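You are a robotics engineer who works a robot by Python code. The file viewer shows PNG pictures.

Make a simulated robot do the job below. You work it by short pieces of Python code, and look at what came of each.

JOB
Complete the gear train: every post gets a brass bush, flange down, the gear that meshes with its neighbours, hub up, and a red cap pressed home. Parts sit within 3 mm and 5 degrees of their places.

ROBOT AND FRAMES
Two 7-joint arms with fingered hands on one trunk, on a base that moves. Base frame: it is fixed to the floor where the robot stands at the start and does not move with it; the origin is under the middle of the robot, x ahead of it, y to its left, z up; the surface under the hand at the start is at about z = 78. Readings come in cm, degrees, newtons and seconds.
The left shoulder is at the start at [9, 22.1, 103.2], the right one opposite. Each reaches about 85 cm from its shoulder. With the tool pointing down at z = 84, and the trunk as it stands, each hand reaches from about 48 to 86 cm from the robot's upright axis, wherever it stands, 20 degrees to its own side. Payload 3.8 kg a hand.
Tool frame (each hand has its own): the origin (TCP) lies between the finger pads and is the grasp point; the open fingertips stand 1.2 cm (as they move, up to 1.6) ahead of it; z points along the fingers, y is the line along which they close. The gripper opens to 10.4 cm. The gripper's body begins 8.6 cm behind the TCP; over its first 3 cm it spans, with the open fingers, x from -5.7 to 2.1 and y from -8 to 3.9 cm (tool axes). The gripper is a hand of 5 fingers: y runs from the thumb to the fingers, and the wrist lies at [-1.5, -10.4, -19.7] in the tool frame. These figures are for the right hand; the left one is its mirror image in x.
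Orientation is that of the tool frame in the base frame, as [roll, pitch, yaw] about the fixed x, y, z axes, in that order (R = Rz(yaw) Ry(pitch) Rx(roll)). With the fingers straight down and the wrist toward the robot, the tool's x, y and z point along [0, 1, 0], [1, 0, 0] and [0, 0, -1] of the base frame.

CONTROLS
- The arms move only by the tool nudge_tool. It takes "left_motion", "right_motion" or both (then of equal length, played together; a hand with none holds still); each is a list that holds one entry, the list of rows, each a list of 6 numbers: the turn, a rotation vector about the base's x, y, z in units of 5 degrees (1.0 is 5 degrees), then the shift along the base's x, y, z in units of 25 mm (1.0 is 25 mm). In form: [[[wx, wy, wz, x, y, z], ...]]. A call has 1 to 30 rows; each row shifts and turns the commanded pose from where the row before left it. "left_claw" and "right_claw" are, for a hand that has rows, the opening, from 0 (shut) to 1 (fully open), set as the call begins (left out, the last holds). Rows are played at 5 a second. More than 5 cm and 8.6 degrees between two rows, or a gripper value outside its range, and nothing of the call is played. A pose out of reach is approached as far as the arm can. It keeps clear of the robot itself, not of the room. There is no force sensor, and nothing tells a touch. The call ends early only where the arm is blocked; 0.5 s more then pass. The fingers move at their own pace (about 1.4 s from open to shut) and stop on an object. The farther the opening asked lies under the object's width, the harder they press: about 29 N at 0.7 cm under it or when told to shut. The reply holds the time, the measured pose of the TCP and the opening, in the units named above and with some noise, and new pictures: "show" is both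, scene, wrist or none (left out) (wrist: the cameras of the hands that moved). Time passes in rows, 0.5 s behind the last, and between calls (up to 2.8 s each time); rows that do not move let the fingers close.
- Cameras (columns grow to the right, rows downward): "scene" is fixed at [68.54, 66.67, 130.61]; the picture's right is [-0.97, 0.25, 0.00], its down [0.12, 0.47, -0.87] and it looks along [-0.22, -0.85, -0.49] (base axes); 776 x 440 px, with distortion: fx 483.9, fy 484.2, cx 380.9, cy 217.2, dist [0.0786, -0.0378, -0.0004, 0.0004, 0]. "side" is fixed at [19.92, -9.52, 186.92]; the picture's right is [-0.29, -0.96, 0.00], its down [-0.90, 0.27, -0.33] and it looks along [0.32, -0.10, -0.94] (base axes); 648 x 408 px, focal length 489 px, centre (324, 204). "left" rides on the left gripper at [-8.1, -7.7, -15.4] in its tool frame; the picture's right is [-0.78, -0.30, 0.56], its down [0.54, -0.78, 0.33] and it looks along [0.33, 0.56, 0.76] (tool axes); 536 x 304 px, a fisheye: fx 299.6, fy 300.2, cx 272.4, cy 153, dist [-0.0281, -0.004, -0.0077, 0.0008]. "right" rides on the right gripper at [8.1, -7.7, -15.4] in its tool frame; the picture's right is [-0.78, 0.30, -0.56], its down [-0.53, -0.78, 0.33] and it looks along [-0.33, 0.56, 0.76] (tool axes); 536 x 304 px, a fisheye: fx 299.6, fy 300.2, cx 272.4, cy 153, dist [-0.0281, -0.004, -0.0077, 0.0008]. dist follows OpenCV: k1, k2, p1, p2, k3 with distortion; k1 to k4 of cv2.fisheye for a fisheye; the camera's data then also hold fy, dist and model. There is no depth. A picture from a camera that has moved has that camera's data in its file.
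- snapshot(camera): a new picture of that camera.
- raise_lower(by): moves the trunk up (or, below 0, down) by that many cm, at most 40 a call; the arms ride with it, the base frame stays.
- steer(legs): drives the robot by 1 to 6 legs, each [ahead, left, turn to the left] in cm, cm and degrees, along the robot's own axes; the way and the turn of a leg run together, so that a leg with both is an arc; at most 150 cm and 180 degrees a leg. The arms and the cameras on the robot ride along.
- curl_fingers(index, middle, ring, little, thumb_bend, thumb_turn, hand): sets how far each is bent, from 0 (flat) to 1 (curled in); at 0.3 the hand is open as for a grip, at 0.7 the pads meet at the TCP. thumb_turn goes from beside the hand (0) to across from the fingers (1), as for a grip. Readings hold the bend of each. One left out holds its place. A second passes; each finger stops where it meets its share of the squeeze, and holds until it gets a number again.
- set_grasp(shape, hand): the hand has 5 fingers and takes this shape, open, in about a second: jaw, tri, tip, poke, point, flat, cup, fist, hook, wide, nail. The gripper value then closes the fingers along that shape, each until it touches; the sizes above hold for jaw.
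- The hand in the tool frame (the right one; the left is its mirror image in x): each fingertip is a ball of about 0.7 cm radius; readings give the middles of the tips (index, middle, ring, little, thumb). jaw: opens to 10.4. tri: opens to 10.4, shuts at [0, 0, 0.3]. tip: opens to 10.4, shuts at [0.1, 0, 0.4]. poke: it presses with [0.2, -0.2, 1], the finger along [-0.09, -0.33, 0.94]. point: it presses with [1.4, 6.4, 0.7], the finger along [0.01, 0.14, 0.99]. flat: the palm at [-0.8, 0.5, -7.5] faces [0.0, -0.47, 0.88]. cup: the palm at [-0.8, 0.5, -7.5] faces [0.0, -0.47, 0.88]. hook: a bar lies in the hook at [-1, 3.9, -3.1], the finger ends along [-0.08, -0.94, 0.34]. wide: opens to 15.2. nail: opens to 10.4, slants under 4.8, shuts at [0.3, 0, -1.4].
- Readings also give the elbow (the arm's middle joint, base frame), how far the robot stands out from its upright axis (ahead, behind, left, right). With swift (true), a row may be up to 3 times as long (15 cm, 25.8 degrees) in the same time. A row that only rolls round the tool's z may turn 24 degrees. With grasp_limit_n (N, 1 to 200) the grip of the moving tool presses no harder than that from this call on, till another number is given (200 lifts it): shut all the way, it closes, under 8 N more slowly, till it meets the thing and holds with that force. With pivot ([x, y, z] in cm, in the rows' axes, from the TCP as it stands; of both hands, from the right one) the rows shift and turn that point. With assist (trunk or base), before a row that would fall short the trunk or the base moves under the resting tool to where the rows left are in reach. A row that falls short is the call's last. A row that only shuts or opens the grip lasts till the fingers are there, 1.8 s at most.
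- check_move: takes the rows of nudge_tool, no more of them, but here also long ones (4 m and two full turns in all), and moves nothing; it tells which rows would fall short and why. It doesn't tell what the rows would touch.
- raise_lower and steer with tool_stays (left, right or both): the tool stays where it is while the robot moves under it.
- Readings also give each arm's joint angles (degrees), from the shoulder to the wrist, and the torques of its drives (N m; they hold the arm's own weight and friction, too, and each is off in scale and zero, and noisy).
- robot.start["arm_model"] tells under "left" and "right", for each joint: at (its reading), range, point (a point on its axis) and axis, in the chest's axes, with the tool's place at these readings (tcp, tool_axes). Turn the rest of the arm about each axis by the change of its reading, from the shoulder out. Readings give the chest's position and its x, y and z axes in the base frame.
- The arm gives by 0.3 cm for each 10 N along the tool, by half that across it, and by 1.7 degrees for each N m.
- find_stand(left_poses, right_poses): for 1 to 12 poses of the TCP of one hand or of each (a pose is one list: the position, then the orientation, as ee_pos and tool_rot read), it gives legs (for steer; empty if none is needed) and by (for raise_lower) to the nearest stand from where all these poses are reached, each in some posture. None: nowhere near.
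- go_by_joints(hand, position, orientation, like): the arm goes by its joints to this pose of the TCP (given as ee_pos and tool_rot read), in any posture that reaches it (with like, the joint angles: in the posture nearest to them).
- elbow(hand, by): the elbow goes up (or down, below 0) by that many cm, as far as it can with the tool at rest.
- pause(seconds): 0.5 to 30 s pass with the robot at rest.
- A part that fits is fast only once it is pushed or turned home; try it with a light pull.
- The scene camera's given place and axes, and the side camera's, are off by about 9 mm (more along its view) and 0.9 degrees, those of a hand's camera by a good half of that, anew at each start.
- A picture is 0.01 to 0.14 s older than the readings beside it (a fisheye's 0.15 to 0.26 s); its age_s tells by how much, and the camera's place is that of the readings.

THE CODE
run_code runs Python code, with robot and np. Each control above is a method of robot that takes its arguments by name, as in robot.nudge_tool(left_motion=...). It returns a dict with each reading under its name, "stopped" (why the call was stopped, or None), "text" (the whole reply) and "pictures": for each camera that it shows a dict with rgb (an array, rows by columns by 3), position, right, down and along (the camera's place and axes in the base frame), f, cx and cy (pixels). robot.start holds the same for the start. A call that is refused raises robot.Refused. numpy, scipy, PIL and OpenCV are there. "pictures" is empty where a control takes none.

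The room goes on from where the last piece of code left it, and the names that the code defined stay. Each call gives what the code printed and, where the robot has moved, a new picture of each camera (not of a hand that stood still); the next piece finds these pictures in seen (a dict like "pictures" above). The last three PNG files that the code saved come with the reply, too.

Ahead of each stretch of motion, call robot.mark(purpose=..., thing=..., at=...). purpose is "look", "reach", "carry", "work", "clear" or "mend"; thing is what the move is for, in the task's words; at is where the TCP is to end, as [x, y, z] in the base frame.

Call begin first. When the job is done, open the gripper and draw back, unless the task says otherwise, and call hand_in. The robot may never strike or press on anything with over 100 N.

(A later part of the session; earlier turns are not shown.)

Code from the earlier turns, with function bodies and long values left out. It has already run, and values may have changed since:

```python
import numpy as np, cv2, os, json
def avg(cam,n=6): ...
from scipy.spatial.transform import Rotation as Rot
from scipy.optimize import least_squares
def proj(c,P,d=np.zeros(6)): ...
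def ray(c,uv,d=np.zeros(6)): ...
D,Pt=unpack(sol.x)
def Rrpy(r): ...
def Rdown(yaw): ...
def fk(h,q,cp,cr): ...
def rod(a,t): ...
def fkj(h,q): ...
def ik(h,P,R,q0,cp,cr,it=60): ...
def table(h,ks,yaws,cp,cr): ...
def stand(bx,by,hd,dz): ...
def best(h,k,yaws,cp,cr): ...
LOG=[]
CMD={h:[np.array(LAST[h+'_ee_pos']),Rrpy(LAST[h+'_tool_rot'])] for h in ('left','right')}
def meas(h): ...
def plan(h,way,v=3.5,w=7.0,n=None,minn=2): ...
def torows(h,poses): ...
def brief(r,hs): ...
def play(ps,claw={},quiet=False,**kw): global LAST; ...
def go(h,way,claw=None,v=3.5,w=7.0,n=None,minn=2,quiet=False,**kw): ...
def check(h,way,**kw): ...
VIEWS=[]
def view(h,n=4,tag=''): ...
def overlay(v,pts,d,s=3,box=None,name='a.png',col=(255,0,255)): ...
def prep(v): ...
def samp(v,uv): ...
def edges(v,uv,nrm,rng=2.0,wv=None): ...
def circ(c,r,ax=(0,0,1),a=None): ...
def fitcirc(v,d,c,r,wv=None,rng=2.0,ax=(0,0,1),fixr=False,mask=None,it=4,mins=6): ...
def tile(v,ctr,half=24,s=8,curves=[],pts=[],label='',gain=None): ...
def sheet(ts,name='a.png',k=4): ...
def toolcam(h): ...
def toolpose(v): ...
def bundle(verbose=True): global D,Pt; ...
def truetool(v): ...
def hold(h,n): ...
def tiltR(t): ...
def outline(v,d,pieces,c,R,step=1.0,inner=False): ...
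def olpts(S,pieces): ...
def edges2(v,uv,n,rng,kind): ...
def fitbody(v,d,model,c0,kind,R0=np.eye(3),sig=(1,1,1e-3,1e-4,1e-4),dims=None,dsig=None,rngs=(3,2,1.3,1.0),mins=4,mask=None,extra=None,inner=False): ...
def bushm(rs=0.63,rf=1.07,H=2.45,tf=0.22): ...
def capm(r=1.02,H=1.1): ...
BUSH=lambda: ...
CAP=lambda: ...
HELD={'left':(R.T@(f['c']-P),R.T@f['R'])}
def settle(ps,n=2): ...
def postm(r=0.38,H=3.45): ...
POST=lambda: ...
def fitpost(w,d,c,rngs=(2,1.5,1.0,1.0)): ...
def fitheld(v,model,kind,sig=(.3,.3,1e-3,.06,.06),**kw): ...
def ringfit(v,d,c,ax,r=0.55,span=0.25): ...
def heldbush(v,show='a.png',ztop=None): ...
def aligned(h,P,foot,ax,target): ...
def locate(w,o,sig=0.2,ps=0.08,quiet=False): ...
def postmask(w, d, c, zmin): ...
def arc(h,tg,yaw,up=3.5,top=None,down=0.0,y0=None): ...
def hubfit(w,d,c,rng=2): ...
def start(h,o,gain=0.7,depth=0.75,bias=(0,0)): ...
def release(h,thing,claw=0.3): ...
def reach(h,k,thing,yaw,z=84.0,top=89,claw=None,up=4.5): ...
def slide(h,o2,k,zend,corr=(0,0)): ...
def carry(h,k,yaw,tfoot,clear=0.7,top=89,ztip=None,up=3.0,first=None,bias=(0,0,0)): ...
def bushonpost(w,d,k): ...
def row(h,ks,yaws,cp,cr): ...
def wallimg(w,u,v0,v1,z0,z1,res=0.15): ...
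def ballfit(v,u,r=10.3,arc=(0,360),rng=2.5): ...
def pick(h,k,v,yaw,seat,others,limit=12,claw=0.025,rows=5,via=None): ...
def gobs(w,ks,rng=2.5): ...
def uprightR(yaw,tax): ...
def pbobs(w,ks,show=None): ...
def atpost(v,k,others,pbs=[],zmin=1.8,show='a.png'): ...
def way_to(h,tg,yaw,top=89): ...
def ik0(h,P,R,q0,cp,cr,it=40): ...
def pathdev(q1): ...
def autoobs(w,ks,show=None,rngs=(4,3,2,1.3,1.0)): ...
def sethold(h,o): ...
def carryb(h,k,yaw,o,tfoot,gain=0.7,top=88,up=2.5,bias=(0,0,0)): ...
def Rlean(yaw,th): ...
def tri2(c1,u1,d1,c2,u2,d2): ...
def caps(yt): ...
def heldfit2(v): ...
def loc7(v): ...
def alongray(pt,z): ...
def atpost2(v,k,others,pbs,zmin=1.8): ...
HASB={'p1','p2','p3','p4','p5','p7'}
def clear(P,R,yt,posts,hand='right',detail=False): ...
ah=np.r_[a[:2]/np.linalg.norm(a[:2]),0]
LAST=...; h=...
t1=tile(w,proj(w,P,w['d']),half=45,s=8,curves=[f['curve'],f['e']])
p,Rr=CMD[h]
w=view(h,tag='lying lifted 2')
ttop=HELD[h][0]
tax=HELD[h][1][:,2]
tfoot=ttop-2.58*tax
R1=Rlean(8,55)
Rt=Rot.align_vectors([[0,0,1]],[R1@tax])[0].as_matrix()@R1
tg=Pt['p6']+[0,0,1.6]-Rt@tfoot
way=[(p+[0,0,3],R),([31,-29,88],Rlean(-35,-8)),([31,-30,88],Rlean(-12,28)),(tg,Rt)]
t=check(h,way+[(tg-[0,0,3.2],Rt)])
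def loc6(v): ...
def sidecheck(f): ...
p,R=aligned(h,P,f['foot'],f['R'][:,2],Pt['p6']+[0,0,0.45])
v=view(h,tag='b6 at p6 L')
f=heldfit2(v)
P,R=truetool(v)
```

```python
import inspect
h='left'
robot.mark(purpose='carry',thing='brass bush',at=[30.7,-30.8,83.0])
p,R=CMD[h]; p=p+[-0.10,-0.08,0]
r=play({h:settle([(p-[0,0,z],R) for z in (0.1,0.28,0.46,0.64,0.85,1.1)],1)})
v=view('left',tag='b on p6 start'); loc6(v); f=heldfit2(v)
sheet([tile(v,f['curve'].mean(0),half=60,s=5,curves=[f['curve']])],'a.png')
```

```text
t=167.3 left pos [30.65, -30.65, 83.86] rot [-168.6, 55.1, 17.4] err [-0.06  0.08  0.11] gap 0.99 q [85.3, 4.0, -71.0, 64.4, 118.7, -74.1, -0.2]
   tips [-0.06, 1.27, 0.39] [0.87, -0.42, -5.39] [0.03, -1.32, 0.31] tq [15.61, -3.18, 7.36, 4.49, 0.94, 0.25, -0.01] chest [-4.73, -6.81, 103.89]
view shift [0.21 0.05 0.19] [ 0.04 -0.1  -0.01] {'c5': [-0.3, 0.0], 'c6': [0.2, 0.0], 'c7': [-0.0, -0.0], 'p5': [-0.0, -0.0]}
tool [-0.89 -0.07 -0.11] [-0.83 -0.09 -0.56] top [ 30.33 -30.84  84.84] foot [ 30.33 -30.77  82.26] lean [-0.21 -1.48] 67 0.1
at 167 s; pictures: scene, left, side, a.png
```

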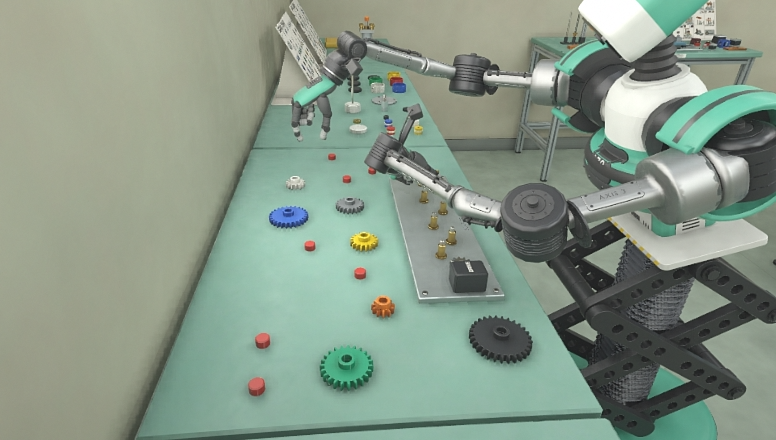

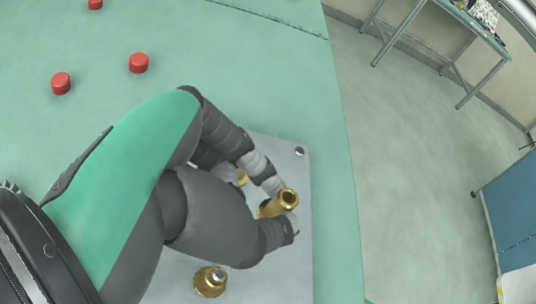

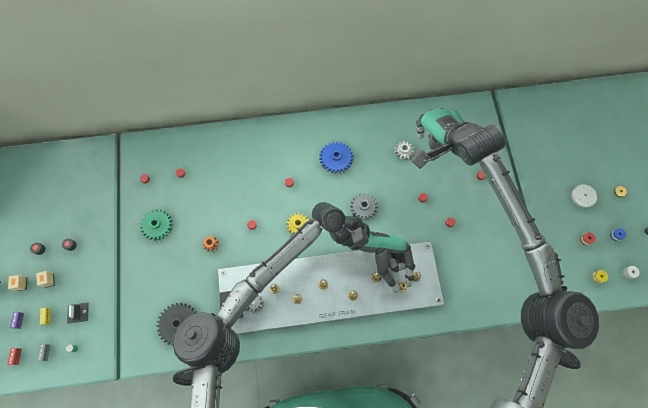

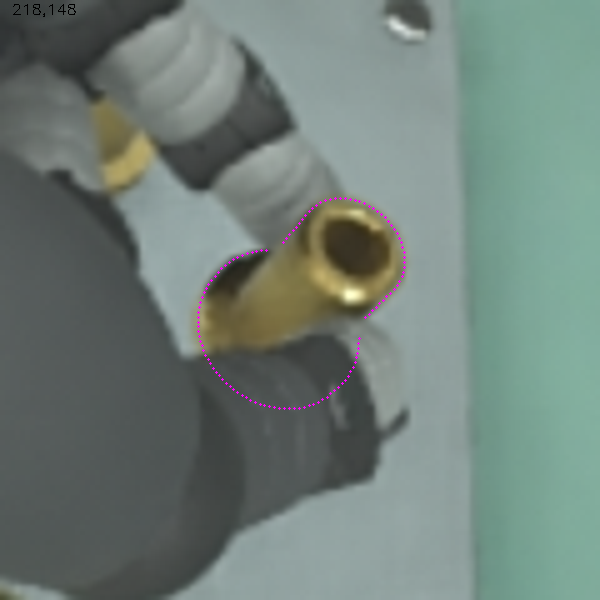

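```python
p,R=CMD[h]
P,Rt=truetool(v)
for dz in (0,0.5,0.9,1.2): print(dz,clear(P-[0,0,dz],Rt,1.3,['p5','p7','p4','plate'],'left'),clear(P-[0,0,dz],Rt,1.9,['p5','p7','p4','plate'],'left'))
r=play({h:settle([(p-[0,0,z],R) for z in (0.2,0.5,0.75,0.9)],1)})
v=view('left',tag='b on p6 deeper'); loc6(v); f=heldfit2(v)
sheet([tile(v,f['curve'].mean(0),half=60,s=5,curves=[f['curve']])],'a.png')
```

```text
0 {'p5': (2.51, 't2'), 'p7': (1.62, 'i2'), 'p4': (6.17, 't3'), 'plate': (2.31, 'l3')} {'p5': (2.45, 't2'), 'p7': (1.22, 'i2'), 'p4': (6.17, 't3'), 'plate': (2.31, 'l3')}
0.5 {'p5': (2.1, 't2'), 'p7': (1.28, 'i2'), 'p4': (5.89, 't3'), 'plate': (1.81, 'l3')} {'p5': (2.04, 't2'), 'p7': (0.81, 'i2'), 'p4': (5.89, 't3'), 'plate': (1.81, 'l3')}
0.9 {'p5': (1.77, 't2'), 'p7': (1.04, 'i2'), 'p4': (5.69, 't3'), 'plate': (1.41, 'l3')} {'p5': (1.71, 't2'), 'p7': (0.52, 'i2'), 'p4': (5.69, 't3'), 'plate': (1.41, 'l3')}
1.2 {'p5': (1.52, 't2'), 'p7': (0.87, 'i2'), 'p4': (5.55, 't3'), 'plate': (1.11, 'l3')} {'p5': (1.47, 't2'), 'p7': (0.35, 'i2'), 'p4': (5.55, 't3'), 'plate': (1.11, 'l3')}
t=168.6 left pos [30.65, -30.74, 82.87] rot [-168.6, 55.1, 17.4] err [-0.06 -0.01  0.02] gap 0.99 q [84.4, 3.9, -71.2, 63.8, 118.3, -73.9, -1.1]
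   tips [-0.05, 1.35, 0.49] [0.87, -0.42, -5.39] [0.1, -1.33, 0.28] tq [15.4, -3.73, 7.5, 4.51, 0.98, 0.04, -0.1] chest [-4.73, -6.8, 103.89]
view shift [0.08 0.01 0.02] [ 0.01 -0.06 -0.06] {'c5': [-0.2, 0.0], 'c6': [0.1, 0.0], 'p5': [0.0, -0.0]}
tool [-0.88 -0.06 -0.11] [-0.83 -0.09 -0.55] top [ 30.32 -30.81  83.78] foot [ 30.34 -30.75  81.2 ] lean [-0.56 -1.34] 80 0.11
at 169 s; pictures: scene, left, side, a.png
```

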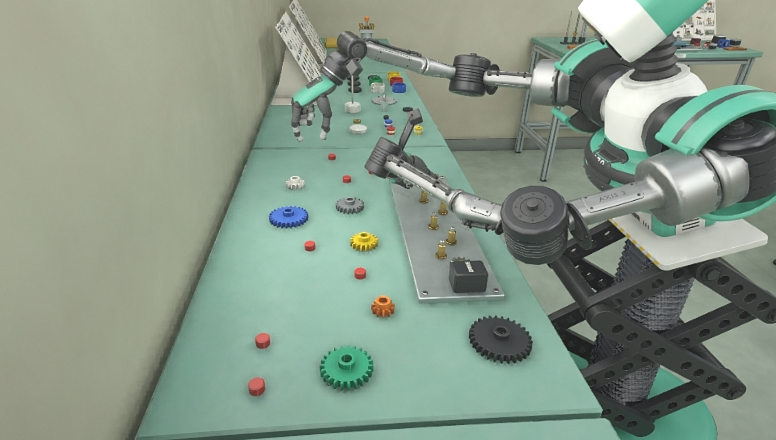

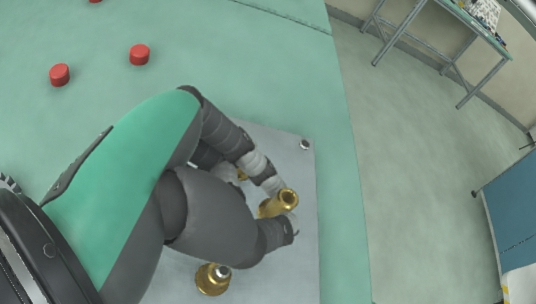

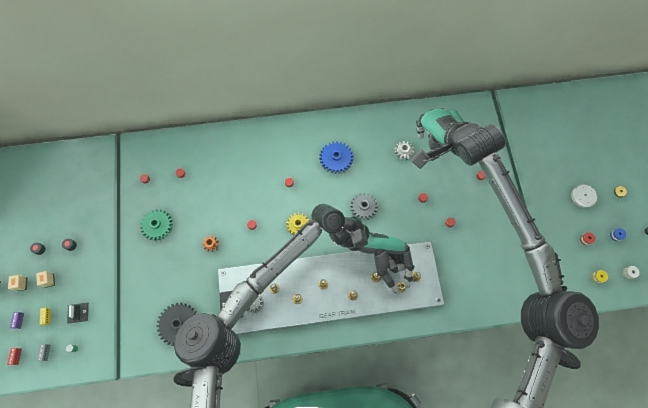

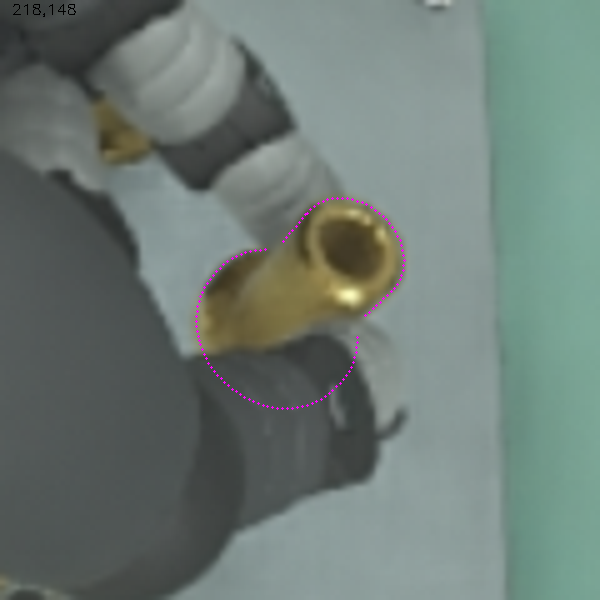

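```python
p,R=CMD[h]
r=play({h:[(p-[0,0,z],R) for z in (0.2,0.35)]},quiet=True)
robot.mark(purpose='clear',thing='brass bush',at=[30.7,-30.7,86.5])
r=play({h:hold(h,3)},{h:0.24})
v=view('left',tag='p6 released'); loc6(v)
f=fitbody(v,v['d'],BUSH,Pt['p6']-[0,0,0.87],'brass',rngs=(2,1.3,1)); print(f['c'],f['n'])
sheet([tile(v,f['curve'].mean(0),half=60,s=5,curves=[f['curve']])],'a.png')
```

```text
t=170.9 left pos [30.64, -30.72, 82.48] rot [-168.6, 55.1, 17.4] err [-0.07  0.01 -0.02] gap 2.43 q [84.2, 3.7, -71.2, 63.3, 118.2, -73.9, -1.6]
   tips [0.0, 2.01, 0.37] [0.76, -0.46, -4.82] [-0.03, -2.08, 0.36] tq [15.6, -3.76, 7.37, 4.46, 0.97, 0.16, -0.05] chest [-4.74, -6.8, 103.89]
view shift [0.03 0.03 0.08] [ 0.01 -0.06 -0.05] {'c5': [-0.2, -0.0], 'c6': [0.1, 0.0], 'p5': [0.0, -0.0]}
[ 30.33 -30.78  81.89] 50
at 171 s; pictures: scene, left, side, a.png
```

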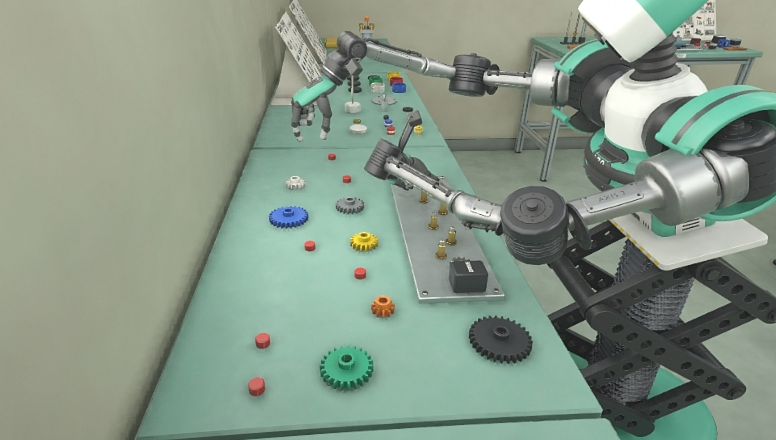

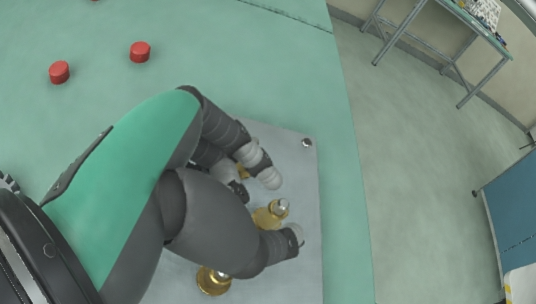

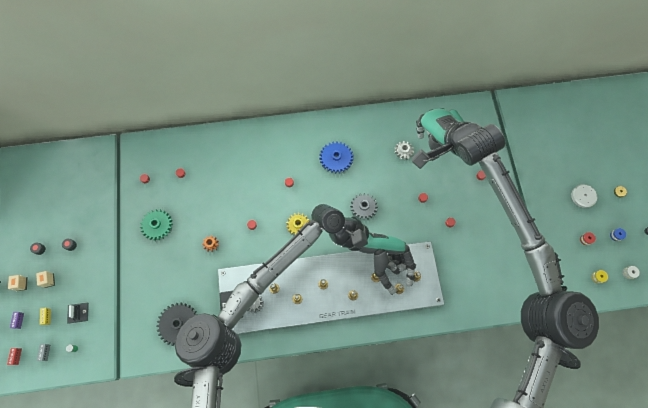

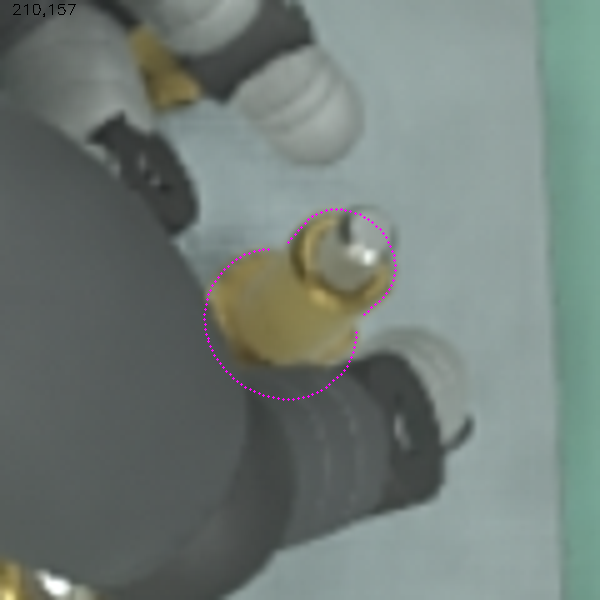

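```python
HASB.append('p6') if isinstance(HASB,list) else HASB.add('p6')
print(HASB)
h='left'
p0,R0=CMD[h]
g=Pt['ggreen']
way=[(p0+[0,0,3.5],None),(np.array([36,-24,91.]),Rlean(20,40)),(np.array([50,0,91.]),Rlean(50,10)),(np.array([g[0]-1,g[1]-2,87]),72),(np.array([g[0],g[1],84.5]),75)]
ps=plan(h,way); print(len(ps))
print(check(h,way))
```

```text
{'p7', 'p1', 'p6', 'p2', 'p5', 'p4', 'p3'}
21
every row is in reach
left fingertips at the last pose, as now bent (base frame): [[62.7, 17.0, 84.1], [60.6, 18.4, 89.3], [60.7, 20.1, 90.1], [60.9, 21.2, 90.7], [58.7, 18.1, 84.2]]
at 171 s; pictures: scene, side
```

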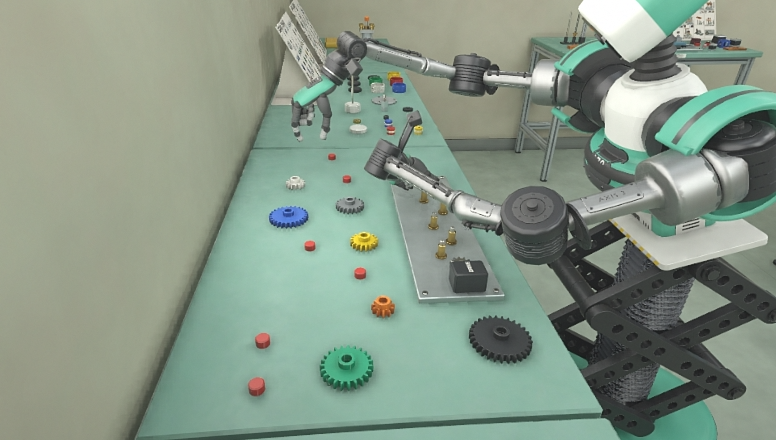

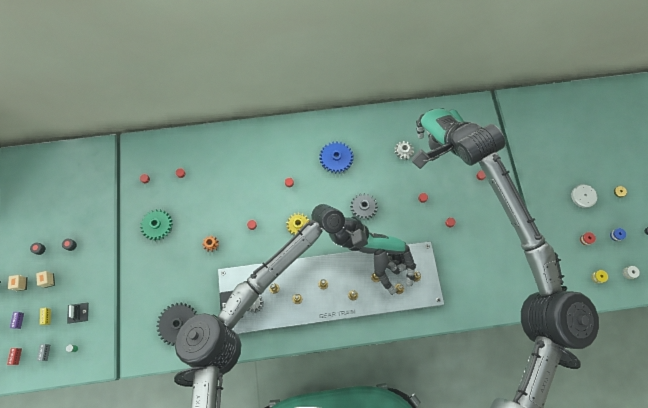

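```python
from scipy import ndimage as ndi
def gsdf(x,y,N,ph,rt,rr,wt,wr):
    r=np.hypot(x,y); a=np.arctan2(y,x)-ph; s=2*np.pi/N; a=(a+s/2)%s-s/2
    u=r*np.cos(a); t=np.abs(r*np.sin(a)); w=wr+(wt-wr)*(u-rr)/(rt-rr)
    return np.minimum(r-rr,np.maximum(u-rt,t-w/2))
def gearfit(v,d,c,N,rt,th=1.2,dr=0.6,wt=0.3,wr=0.5,ph=None,free=('xy','shape'),R=np.eye(3),mask=None,blur=0.55,sxy=0.3):
    """c: centre of the top face"""
    c=np.array(c,float); H,W=v['rgb'].shape[:2]
    b=np.vstack([proj(v,circ(c-z*R[:,2],rt+0.5,R[:,2]),d) for z in (0,th)]); x0,y0=np.maximum(b.min(0).astype(int),0); x1,y1=np.minimum(b.max(0).astype(int)+2,[W,H])
    U=np.stack(np.meshgrid(np.arange(x0,x1),np.arange(y0,y1)),-1).reshape(-1,2); p,dv=ray(v,U,d); p=(p-c)@R; dv=dv@R
    zs=np.linspace(0,-th,9); X=p+dv[None]*((zs[:,None]-p[2])/dv[None,:,2])[...,None]; rad=np.hypot(X[...,0],X[...,1])
    Xh=p+dv*((1.0-p[2])/dv[:,2])[:,None]
    ok=(rad.min(0)<rt+0.4)&(rad[0]>max(rt-dr-0.45,1.3))&(np.hypot(Xh[:,0],Xh[:,1])>1.35)
    if mask is not None: ok&=mask(U,X[0])
    X=X[:,ok]; U=U[ok]; I=v['rgb'][U[:,1],U[:,0]].astype(float); px=np.linalg.norm(p)/v['f']
    sg=lambda s:1/(1+np.exp(np.clip(s/(px*blur*0.6),-30,30)))
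    def model(q,wts=None):
        s=gsdf(X[...,0]-q[0],X[...,1]-q[1],N,q[2],*q[3:7]); a=sg(s.min(0)); t=sg(s[0])
        B=np.c_[1-a,a-t,t]; e=X[0][:,:2]/rt; B=np.c_[B,B[:,:1]*e,B[:,1:2]*e]
        w=np.ones(len(B))
        for i in range(3):
            C=np.linalg.lstsq(B*w[:,None],I*w[:,None],rcond=None)[0]; r=np.linalg.norm(I-B@C,axis=1); w=1/np.sqrt(1+(r/15)**2)
        return (I-B@C)*w[:,None],B@C
    q=np.array([0,0,0,rt,rt-dr,wt,wr])
    if ph is None:
        cs=[(np.sum(model(np.r_[0,0,a,q[3:]])[0]**2),a) for a in np.arange(8)/8*2*np.pi/N]; q[2]=min(cs)[1]
    else: q[2]=ph
    idx=[2]+([0,1] if 'xy' in free else [])+([3,4,5,6] if 'shape' in free else []); q0=q.copy(); sp=np.array([sxy,sxy,9,.3,.3,.2,.2])
    def f(x):
        qq=q0.copy(); qq[idx]=x; return np.r_[model(qq)[0].ravel(),(30*(qq-q0)/sp)[idx]]
    s=least_squares(f,q[idx],x_scale=0.05,diff_step=None,max_nfev=25); q[idx]=s.x
    cc=c+R@[q[0],q[1],0]; o=dict(c=cc,N=N,ph=q[2]%(2*np.pi/N),rt=q[3],rr=q[4],wt=q[5],wr=q[6],cost=float(np.sqrt(np.mean(model(q)[0]**2))),n=len(U),R=R)
    o['curve']=proj(v,gpoly(o),d); return o
def gpoly(o,k=5):
    P=[]
    for i in range(o['N']):
        a=o['ph']+i*2*np.pi/o['N']; u=np.array([np.cos(a),np.sin(a),0]); t=np.array([-np.sin(a),np.cos(a),0])
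        cs=[o['rr']*u-o['wr']/2*t,o['rt']*u-o['wt']/2*t,o['rt']*u+o['wt']/2*t,o['rr']*u+o['wr']/2*t]
        for j in range(3): P+=[cs[j]+(cs[j+1]-cs[j])*s for s in np.arange(k)/k]
    return o['c']+np.array(P)@o.get('R',np.eye(3)).T
def gp(o): return f"N {o['N']} c {o['c'].round(2)} ph {np.degrees(o['ph']):.1f} rt {o['rt']:.2f} rr {o['rr']:.2f} wt {o['wt']:.2f} wr {o['wr']:.2f} cost {o['cost']:.2f} n {o['n']}"
GK=['ggreen','gwhite','gblack','gyellow','gblue','gorange','ggrey']
RT=dict(ggreen=3.6,gwhite=2.3,gblack=4.5,gyellow=2.75,gblue=4.05,gorange=1.9,ggrey=3.15)
# best existing view of each gear
cand={}
for k in GK:
    L=[]
    for i,w in enumerate(VIEWS):
        if 'd' not in w: continue
        uv=proj(w,circ(Pt[k]-[0,0,1],RT[k]),w['d']); dist=np.linalg.norm(w['position']-Pt[k])
        if (uv>3).all() and (uv[:,0]<532).all() and (uv[:,1]<300).all() and (Pt[k]-w['position'])@w['along']>0: L.append((round(dist,1),i,w['hand'],w['tag'],uv.mean(0).round().tolist()))
    cand[k]=sorted(L)[:6]; print(k,cand[k])
```

```text
ggreen [(np.float64(29.8), 30, 'left', 'left waits', [357.0, 183.0]), (np.float64(65.5), 38, 'right', 'b5 entering', [366.0, 39.0]), (np.float64(66.0), 37, 'right', 'b5 at p5', [362.0, 43.0]), (np.float64(66.6), 36, 'right', 'b5 over p5', [356.0, 48.0]), (np.float64(70.5), 43, 'right', 'b7 over p6', [361.0, 16.0]), (np.float64(70.5), 44, 'right', 'b7 lying', [361.0, 16.0])]
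gwhite [(np.float64(16.0), 56, 'right', 'b6 held', [55.0, 170.0]), (np.float64(16.2), 55, 'right', 'at b6', [57.0, 172.0]), (np.float64(17.7), 57, 'right', 'b6 lifted', [58.0, 175.0]), (np.float64(19.5), 54, 'right', 'over b6', [64.0, 189.0]), (np.float64(31.8), 33, 'right', 'b5 lifted', [308.0, 251.0]), (np.float64(34.8), 35, 'right', 'after drive', [200.0, 79.0])]
gblack [(np.float64(68.0), 52, 'right', 'b7 entering p7', [153.0, 79.0]), (np.float64(68.2), 51, 'right', 'b7 at p7', [156.0, 83.0]), (np.float64(68.7), 47, 'right', 'at lying', [349.0, 148.0]), (np.float64(68.7), 48, 'right', 'lying held', [349.0, 149.0]), (np.float64(68.7), 49, 'right', 'lying lifted', [343.0, 149.0]), (np.float64(68.8), 50, 'right', 'b7 over p7', [161.0, 91.0])]
gyellow [(np.float64(19.7), 8, 'left', 'over b4', [493.0, 201.0]), (np.float64(31.8), 12, 'left', 'b4 entering', [182.0, 257.0]), (np.float64(32.7), 11, 'left', 'b4 over p3', [192.0, 260.0]), (np.float64(33.2), 28, 'left', 'b8 entering', [190.0, 180.0]), (np.float64(33.6), 18, 'left', 'b2 entering', [169.0, 239.0]), (np.float64(33.9), 22, 'left', 'b1 over p1', [197.0, 183.0])]
gblue [(np.float64(27.6), 33, 'right', 'b5 lifted', [175.0, 167.0]), (np.float64(38.6), 35, 'right', 'after drive', [91.0, 23.0]), (np.float64(44.5), 38, 'right', 'b5 entering', [435.0, 254.0]), (np.float64(44.6), 52, 'right', 'b7 entering p7', [407.0, 20.0]), (np.float64(44.9), 51, 'right', 'b7 at p7', [408.0, 27.0]), (np.float64(45.1), 37, 'right', 'b5 at p5', [428.0, 257.0])]
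gorange [(np.float64(17.6), 26, 'left', 'b8 lifted', [503.0, 261.0]), (np.float64(19.4), 23, 'left', 'over b8', [498.0, 263.0]), (np.float64(29.3), 34, 'left', 'after drive', [345.0, 232.0]), (np.float64(30.8), 30, 'left', 'left waits', [463.0, 104.0]), (np.float64(52.6), 38, 'right', 'b5 entering', [348.0, 52.0]), (np.float64(53.2), 37, 'right', 'b5 at p5', [343.0, 57.0])]
ggrey [(np.float64(29.3), 35, 'right', 'after drive', [55.0, 114.0]), (np.float64(32.3), 38, 'right', 'b5 entering', [379.0, 269.0]), (np.float64(33.1), 37, 'right', 'b5 at p5', [371.0, 272.0]), (np.float64(33.3), 52, 'right', 'b7 entering p7', [372.0, 74.0]), (np.float64(33.7), 51, 'right', 'b7 at p7', [373.0, 82.0]), (np.float64(35.0), 50, 'right', 'b7 over p7', [378.0, 97.0])]
at 171 s; pictures: none, as the robot has not moved
```

```python
import time
sc=avg('scene',6); sd=avg('side',6)
t0=time.time()
def tryN(v,d,c,rt,Ns,**kw):
    os=[gearfit(v,d,c,N,rt,free=('xy',),**kw) for N in Ns]; print({o['N']:round(o['cost'],2) for o in os})
    o=min(os,key=lambda o:o['cost']); o=gearfit(v,d,o['c'],o['N'],rt,ph=o['ph'],**kw); print(gp(o)); return o
ts=[]; GF={}
for k,w,d,Ns in [('ggreen',VIEWS[30],None,range(20,26)),('gwhite',VIEWS[56],None,range(12,16)),('gblack',sc,D['scene'],range(26,33)),('gyellow',VIEWS[8],None,range(15,19)),('gblue',VIEWS[33],None,range(23,30)),('gorange',VIEWS[26],None,range(9,13)),('ggrey',VIEWS[35],None,range(17,23))]:
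    d=w['d'] if d is None else d; print(k)
    o=tryN(w,d,Pt[k]-[0,0,1.0],RT[k],Ns); GF[k]=o
    ts.append(tile(w,o['curve'].mean(0),half=50,s=5,curves=[o['curve']],label=k))
sheet(ts,'a.png'); print(time.time()-t0)
```

```text
ggreen
{20: 6.1, 21: 6.08, 22: 5.99, 23: 5.58, 24: 5.91, 25: 6.02}
N 23 c [60.79 17.59 79.31] ph 5.3 rt 3.63 rr 3.07 wt 0.26 wr 0.38 cost 5.23 n 2907
gwhite
{12: 6.67, 13: 6.65, 14: 6.55, 15: 6.76}
N 14 c [ 61.7  -43.47  79.31] ph 9.7 rt 2.29 rr 1.70 wt 0.26 wr 0.34 cost 6.41 n 4673
gblack
{26: 6.01, 27: 5.75, 28: 5.62, 29: 5.28, 30: 5.73, 31: 5.87, 32: 5.88}
N 29 c [37.31 17.36 79.31] ph 4.2 rt 4.55 rr 3.99 wt 0.26 wr 0.54 cost 5.08 n 1628
gyellow
{15: 6.6, 16: 6.51, 17: 6.29, 18: 6.51}
N 17 c [ 51.26 -13.69  79.31] ph 2.6 rt 2.75 rr 2.16 wt 0.33 wr 0.46 cost 6.29 n 4673
gblue
{23: 6.48, 24: 6.41, 25: 6.28, 26: 5.83, 27: 6.39, 28: 6.42, 29: 6.41}
N 26 c [ 64.83 -27.22  79.31] ph 8.2 rt 4.08 rr 3.51 wt 0.27 wr 0.45 cost 5.64 n 3486
gorange
{9: 6.66, 10: 6.57, 11: 6.34, 12: 6.57}
N 11 c [52.67  6.58 79.31] ph 12.6 rt 1.88 rr 1.29 wt 0.27 wr 0.48 cost 6.27 n 2614
ggrey
{17: 6.45, 18: 6.41, 19: 6.21, 20: 5.67, 21: 6.3, 22: 6.42}
N 20 c [ 50.97 -29.58  79.31] ph 16.9 rt 3.18 rr 2.61 wt 0.26 wr 0.39 cost 5.35 n 2369
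50.15471172332764
at 171 s; pictures: a.png
```

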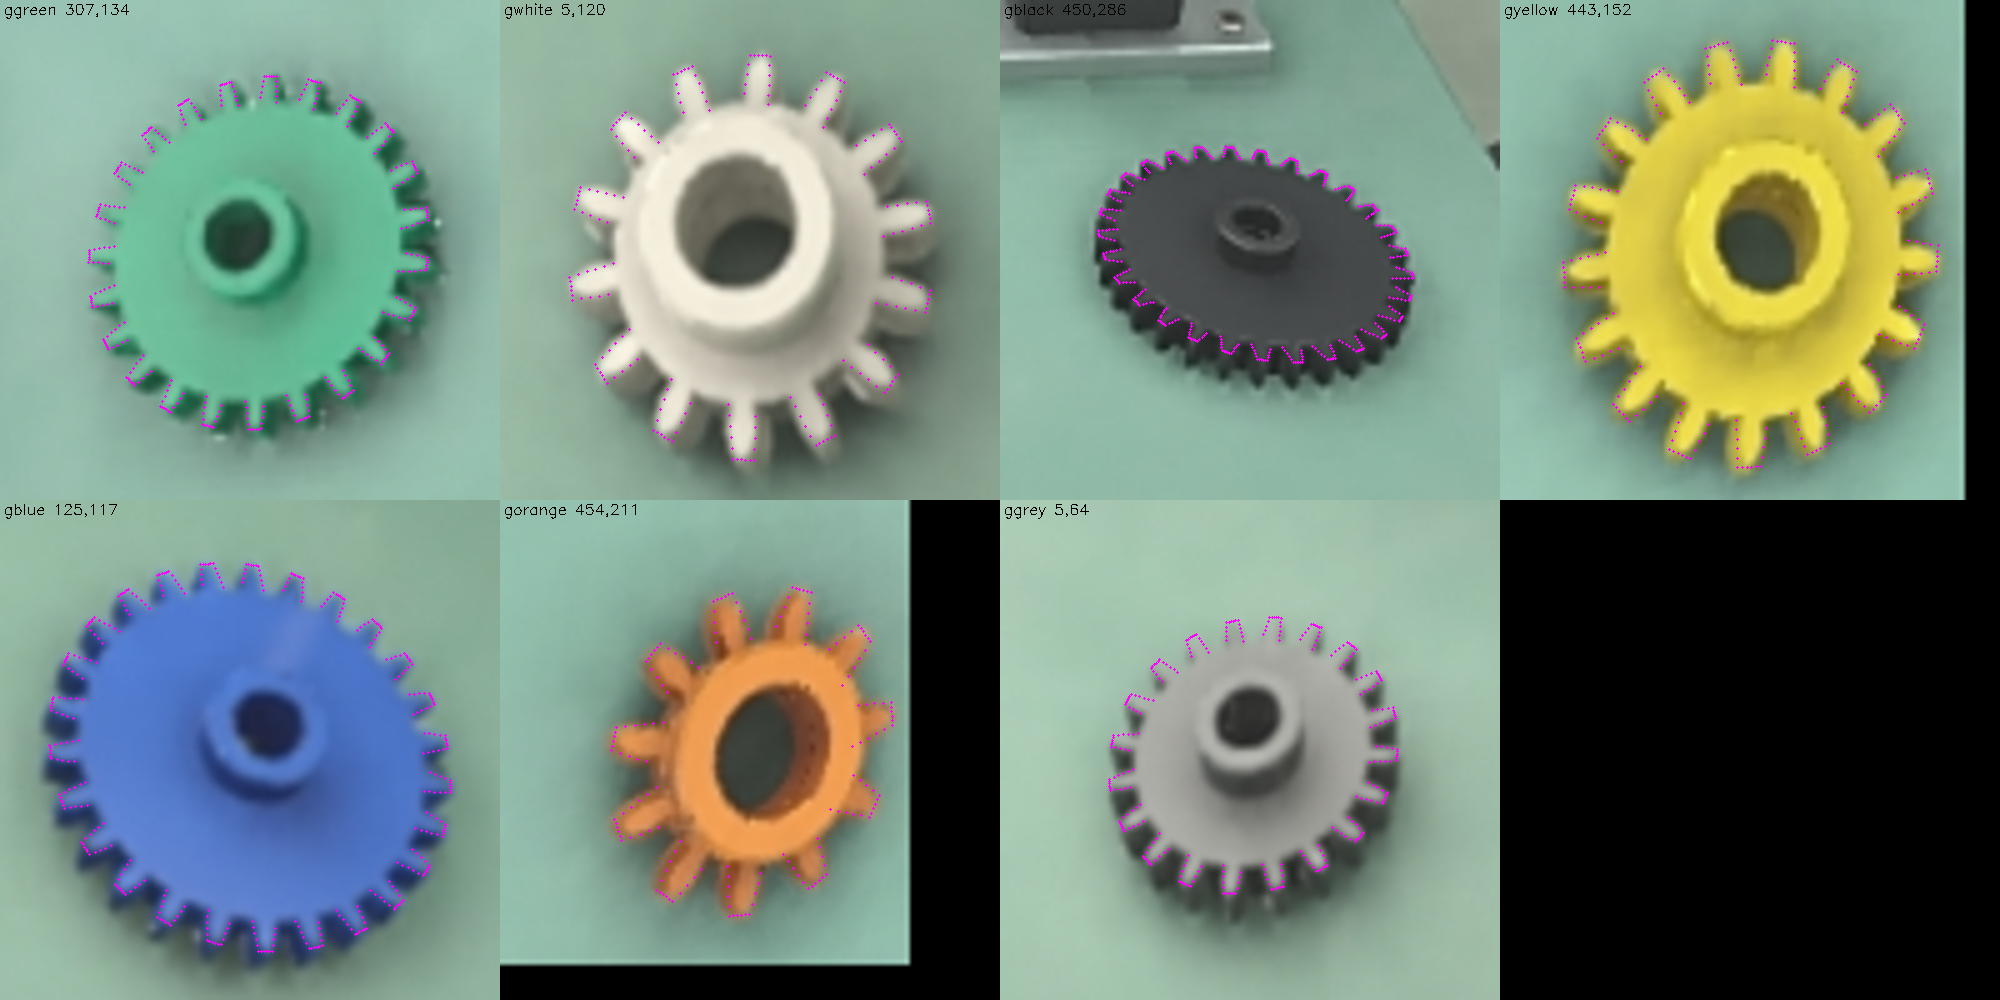

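```python
NT=dict(ggreen=23,gwhite=14,gblack=29,gyellow=17,gblue=26,gorange=11,ggrey=20,drv=12)
RT={k:0.15*n+0.19 for k,n in NT.items()}
L=[(i,w['tag']) for i,w in enumerate(VIEWS) if w['hand']=='left' and 'd' in w and (lambda uv:(uv>3).all() and uv[0]<530 and uv[1]<300)(proj(w,np.array([36.6,0.3,80.7]),w['d'])) and np.linalg.norm(w['position']-[36.6,0.3,80.7])<32]
print(L)
ts=[]
for i,tag in L:
    w=VIEWS[i]; 
    o=gearfit(w,w['d'],[36.6,0.3,80.73],12,2.0,free=('xy',)); print(i,tag,gp(o))
    ts.append(tile(w,o['curve'].mean(0),half=50,s=4,curves=[o['curve']],label=str(i)))
sheet(ts,'a.png',5)
```

```text
[(22, 'b1 over p1'), (27, 'b8 over p1'), (28, 'b8 entering'), (34, 'after drive'), (61, 'at lying 2'), (62, 'lying held 2')]
22 b1 over p1 N 12 c [36.57  0.39 80.73] ph 24.8 rt 2.00 rr 1.40 wt 0.30 wr 0.50 cost 6.77 n 2418
27 b8 over p1 N 12 c [36.6   0.36 80.73] ph 25.4 rt 2.00 rr 1.40 wt 0.30 wr 0.50 cost 6.81 n 2369
28 b8 entering N 12 c [36.57  0.3  80.73] ph 25.2 rt 2.00 rr 1.40 wt 0.30 wr 0.50 cost 6.91 n 2735
34 after drive N 12 c [36.55  0.32 80.73] ph 22.4 rt 2.00 rr 1.40 wt 0.30 wr 0.50 cost 6.24 n 1204
numpy/_core/fromnumeric.py:3860: RuntimeWarning: Mean of empty slice.
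  return _methods._mean(a, axis=axis, dtype=dtype,
numpy/_core/_methods.py:144: RuntimeWarning: invalid value encountered in scalar divide
  ret = ret.dtype.type(ret / rcount)
61 at lying 2 N 12 c [36.6   0.3  80.73] ph 0.0 rt 2.00 rr 1.40 wt 0.30 wr 0.50 cost nan n 0
62 lying held 2 N 12 c [36.6   0.3  80.73] ph 0.0 rt 2.00 rr 1.40 wt 0.30 wr 0.50 cost nan n 0
at 171 s; pictures: a.png
```

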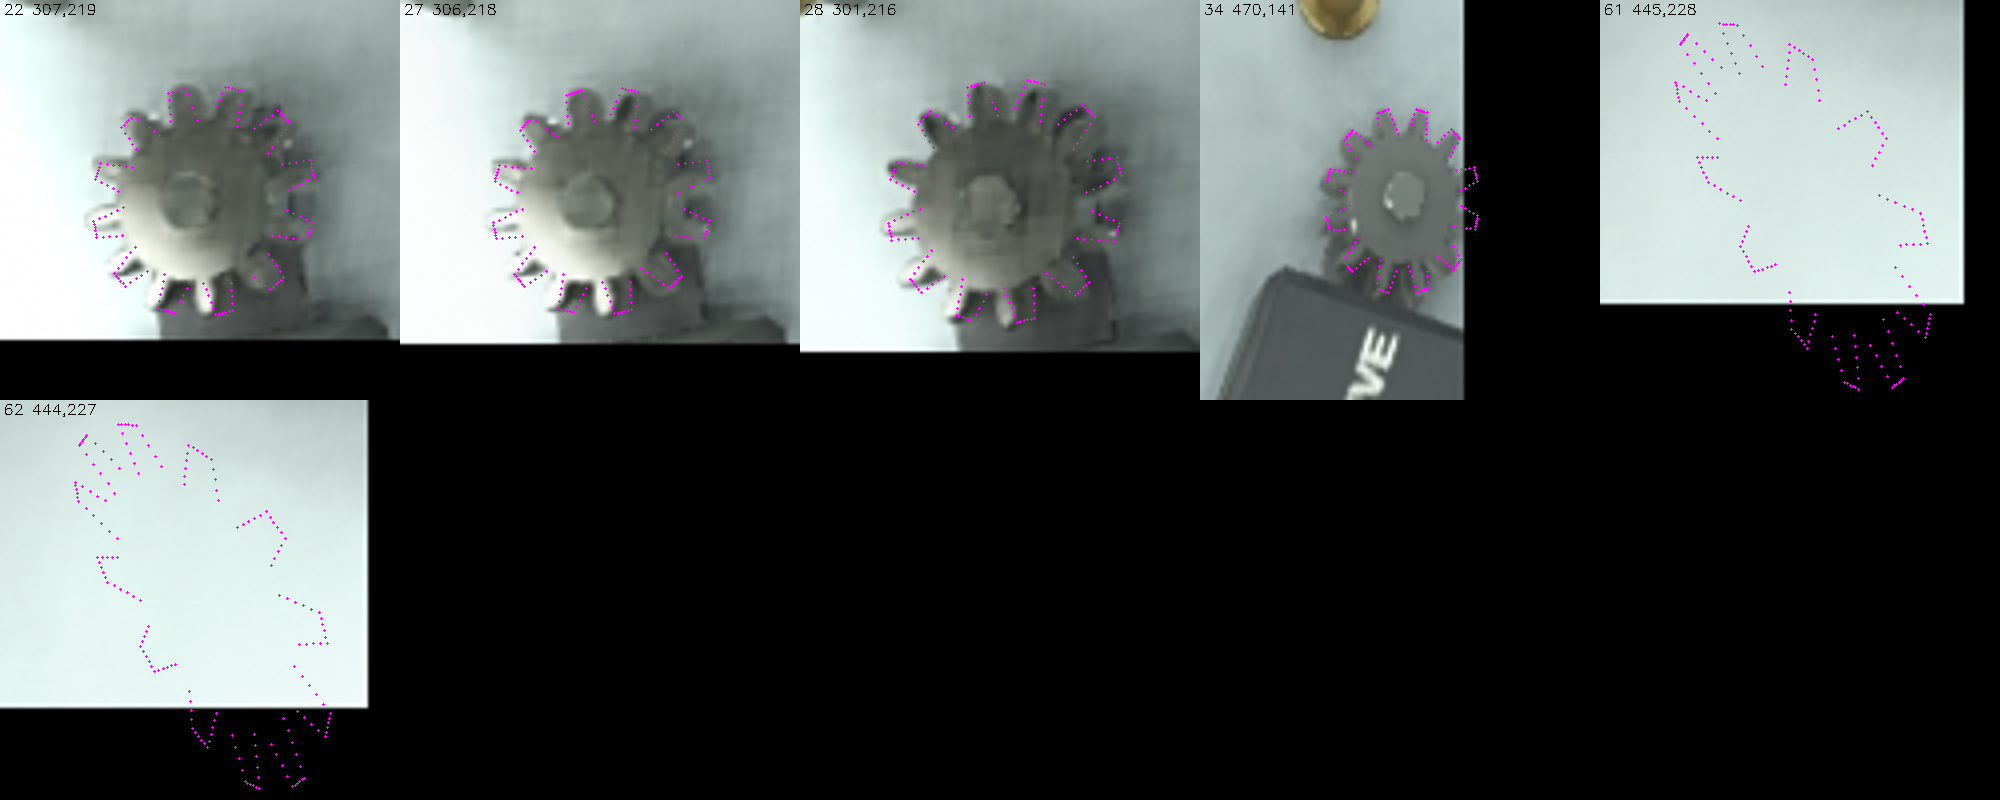

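```python
seen_=set()
for r,c in LOG:
    for hh in ('left','right'):
        if hh+'_fingertips' in r:
            f=np.array(r[hh+'_fingertips']); 
            if f[1][2]>-0.5:
                key=(hh,round(r[hh+'_finger_gap']*2)/2)
                if key not in seen_: seen_.add(key); print(r['time'],hh,r[hh+'_finger_gap'],f[0],f[1],f[4],'ring',f[2],f[3])
PH={'drv':np.radians(22.0)}; GC={'drv':np.array([36.57,0.33,80.73])}
def meshph(a,b,pb):
    th=np.arctan2(*(pb[:2]-GC[a][:2])[::-1]); s=2*np.pi/NT[a]; da=(PH[a]-th+s/2)%s-s/2
    return (th+np.pi-da*NT[a]/NT[b]+np.pi/NT[b])%(2*np.pi/NT[b])
print(np.degrees(meshph('drv','ggreen',Pt['p1'])))
h='left'; p0,R0=CMD[h]; g=Pt['ggreen']
way=[(p0+[0,0,3.5],None),(np.array([36,-24,91.]),Rlean(20,40)),(np.array([50,0,91.]),Rlean(48,10)),(np.array([g[0]-1,g[1]-2,87]),68),(np.array([g[0],g[1],84.0]),70)]
print(check(h,way+[(np.array([g[0],g[1],80.4]),70),(np.array([g[0],g[1],84]),70),(np.array([50,6,88]),40),(Pt['p1']+[0,0,3],12),(Pt['p1']-[0,0,1],12)],v=5,w=10))
```

```text
4.2 left 2.97 [-0.78  2.2   0.41] [0.87 2.22 0.4 ] [-0.05 -2.36  0.21] ring [ 2.41 -0.72 -5.55] [ 3.69 -0.81 -6.12]
4.2 right 10.39 [0.68 5.82 0.31] [-1.13  6.03  0.36] [-0.02 -5.92  0.24] ring [-2.82  5.97 -0.04] [-4.27  5.63 -1.91]
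7.5 left 0.61 [-0.87  0.9   0.29] [0.79 1.04 0.3 ] [-0.02 -1.07  0.2 ] ring [ 2.44 -0.7  -6.19] [ 3.58 -0.81 -6.68]
48.6 left 2.71 [-0.88  2.16  0.35] [0.82 2.15 0.42] [ 0.09 -2.17  0.34] ring [ 2.47 -0.7  -5.69] [ 3.56 -0.95 -6.37]
60.3 left 0.0 [-0.91  0.35  0.38] [0.89 0.36 0.37] [-0.06 -0.34  0.19] ring [ 2.49 -0.47 -6.52] [ 3.69 -0.56 -7.09]
66.0 left 0.8 [-0.89  1.17  0.46] [0.94 1.05 0.37] [-0.15 -0.84  0.13] ring [ 2.46 -0.64 -5.64] [ 3.55 -0.85 -6.28]
75.7 left 4.19 [-0.89  2.77  0.44] [0.94 2.71 0.43] [ 0.03 -2.53  0.19] ring [ 2.5  -0.85 -5.71] [ 3.67 -0.82 -6.2 ]
80.7 left 4.36 [-0.89  2.77  0.44] [0.94 2.71 0.43] [-0.01 -2.85  0.3 ] ring [ 2.48 -0.66 -5.45] [ 3.67 -0.82 -6.2 ]
80.7 right 2.6 [0.77 1.98 0.38] [-0.89  2.03  0.42] [-0.05 -2.08  0.35] ring [-2.46 -0.73 -5.5 ] [-3.7  -0.86 -6.16]
83.9 right 0.88 [0.93 0.89 0.43] [-0.87  0.78  0.32] [ 0.03 -1.25  0.24] ring [-2.48 -0.73 -5.75] [-3.6  -0.78 -6.52]
94.7 right 0.73 [0.76 0.99 0.46] [-0.89  0.79  0.37] [ 0.   -1.19  0.16] ring [-2.53 -0.46 -6.46] [-3.7  -0.51 -7.12]
98.0 right 2.93 [0.89 2.23 0.41] [-0.93  2.24  0.44] [-0.02 -2.28  0.22] ring [-2.52 -0.74 -5.58] [-3.63 -0.76 -6.25]
9.81951877399794
every row is in reach
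left fingertips at the last pose, as now bent (base frame): [[38.9, -6.6, 81.4], [39.2, -4.1, 86.6], [40.8, -3.5, 87.4], [41.8, -3.2, 88.0], [38.0, -2.6, 81.5]]
at 171 s; pictures: scene, side
```

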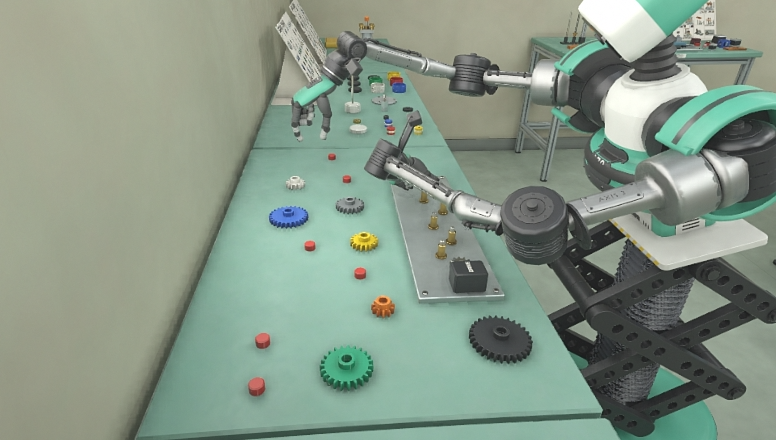

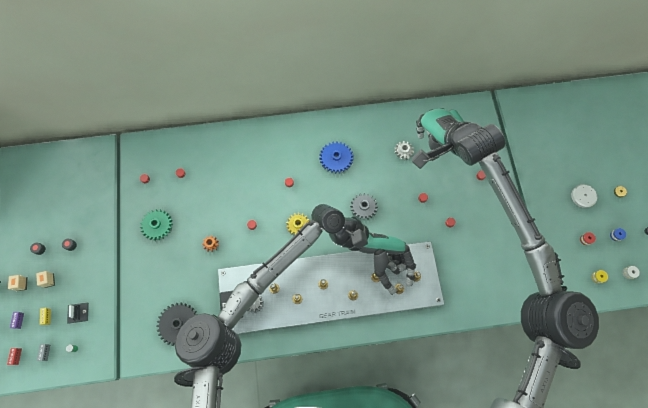

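```python
def Rg(yaw,a=-2.5): return Rdown(yaw)@Rot.from_rotvec([np.radians(a),0,0]).as_matrix()
way=[(p0+[0,0,3.5],None),(np.array([36,-24,91.]),Rlean(20,40)),(np.array([50,0,91.]),Rlean(48,10)),(np.array([g[0]-1,g[1]-2,87]),Rg(68)),(np.array([g[0],g[1],84.0]),Rg(70))]
robot.mark(purpose='reach',thing='green gear',at=[60.8,17.6,80.4])
r=play({h:plan(h,way)})
LAST=robot.set_grasp(shape='tri',hand='left'); print(LAST['left_fingertips'],LAST['left_finger_gap'])
v=view('left',tag='over ggreen')
ob=autoobs(v,['ggreen','c1','c2'],show='b.png'); locate(v,ob)
o=gearfit(v,v['d'],Pt['ggreen']-[0,0,1],23,RT['ggreen'],ph=GF['ggreen']['ph'],wt=.27,wr=.42); print(gp(o))
sheet([tile(v,o['curve'].mean(0),half=80,s=5,curves=[o['curve']])],'a.png')
```

```text
t=175.7 left pos [60.57, 17.51, 83.87] rot [177.6, 0.1, 70.0] err [-0.23 -0.07 -0.13] gap 2.44 q [92.6, 65.2, -71.1, 88.4, 75.6, -57.3, 13.1]
   tips [0.0, 2.01, 0.37] [0.76, -0.46, -4.82] [-0.03, -2.08, 0.36] tq [13.12, 1.72, 9.19, 2.23, -0.18, 0.64, 0.04] chest [-4.74, -6.79, 103.87]
[[-0.87, 5.39, 0.42], [0.98, 5.32, 0.4], [2.44, -0.63, -5.56], [3.63, -0.82, -6.17], [0.1, -5.81, 0.11]] 9.49
ggreen [305.01 214.76] 72 0.1
c1 [235.5  138.94] 12 0.17
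c2 [295.53  77.97] 72 0.1
view shift [ 0.04 -0.05 -0.02] [0.04 0.09 0.12] {'ggreen': [-0.1, -0.0], 'c2': [0.2, 0.0]}
N 23 c [60.8  17.57 79.31] ph 5.2 rt 3.65 rr 3.05 wt 0.26 wr 0.37 cost 5.85 n 5155
at 177 s; pictures: scene, left, side, b.png, a.png
```

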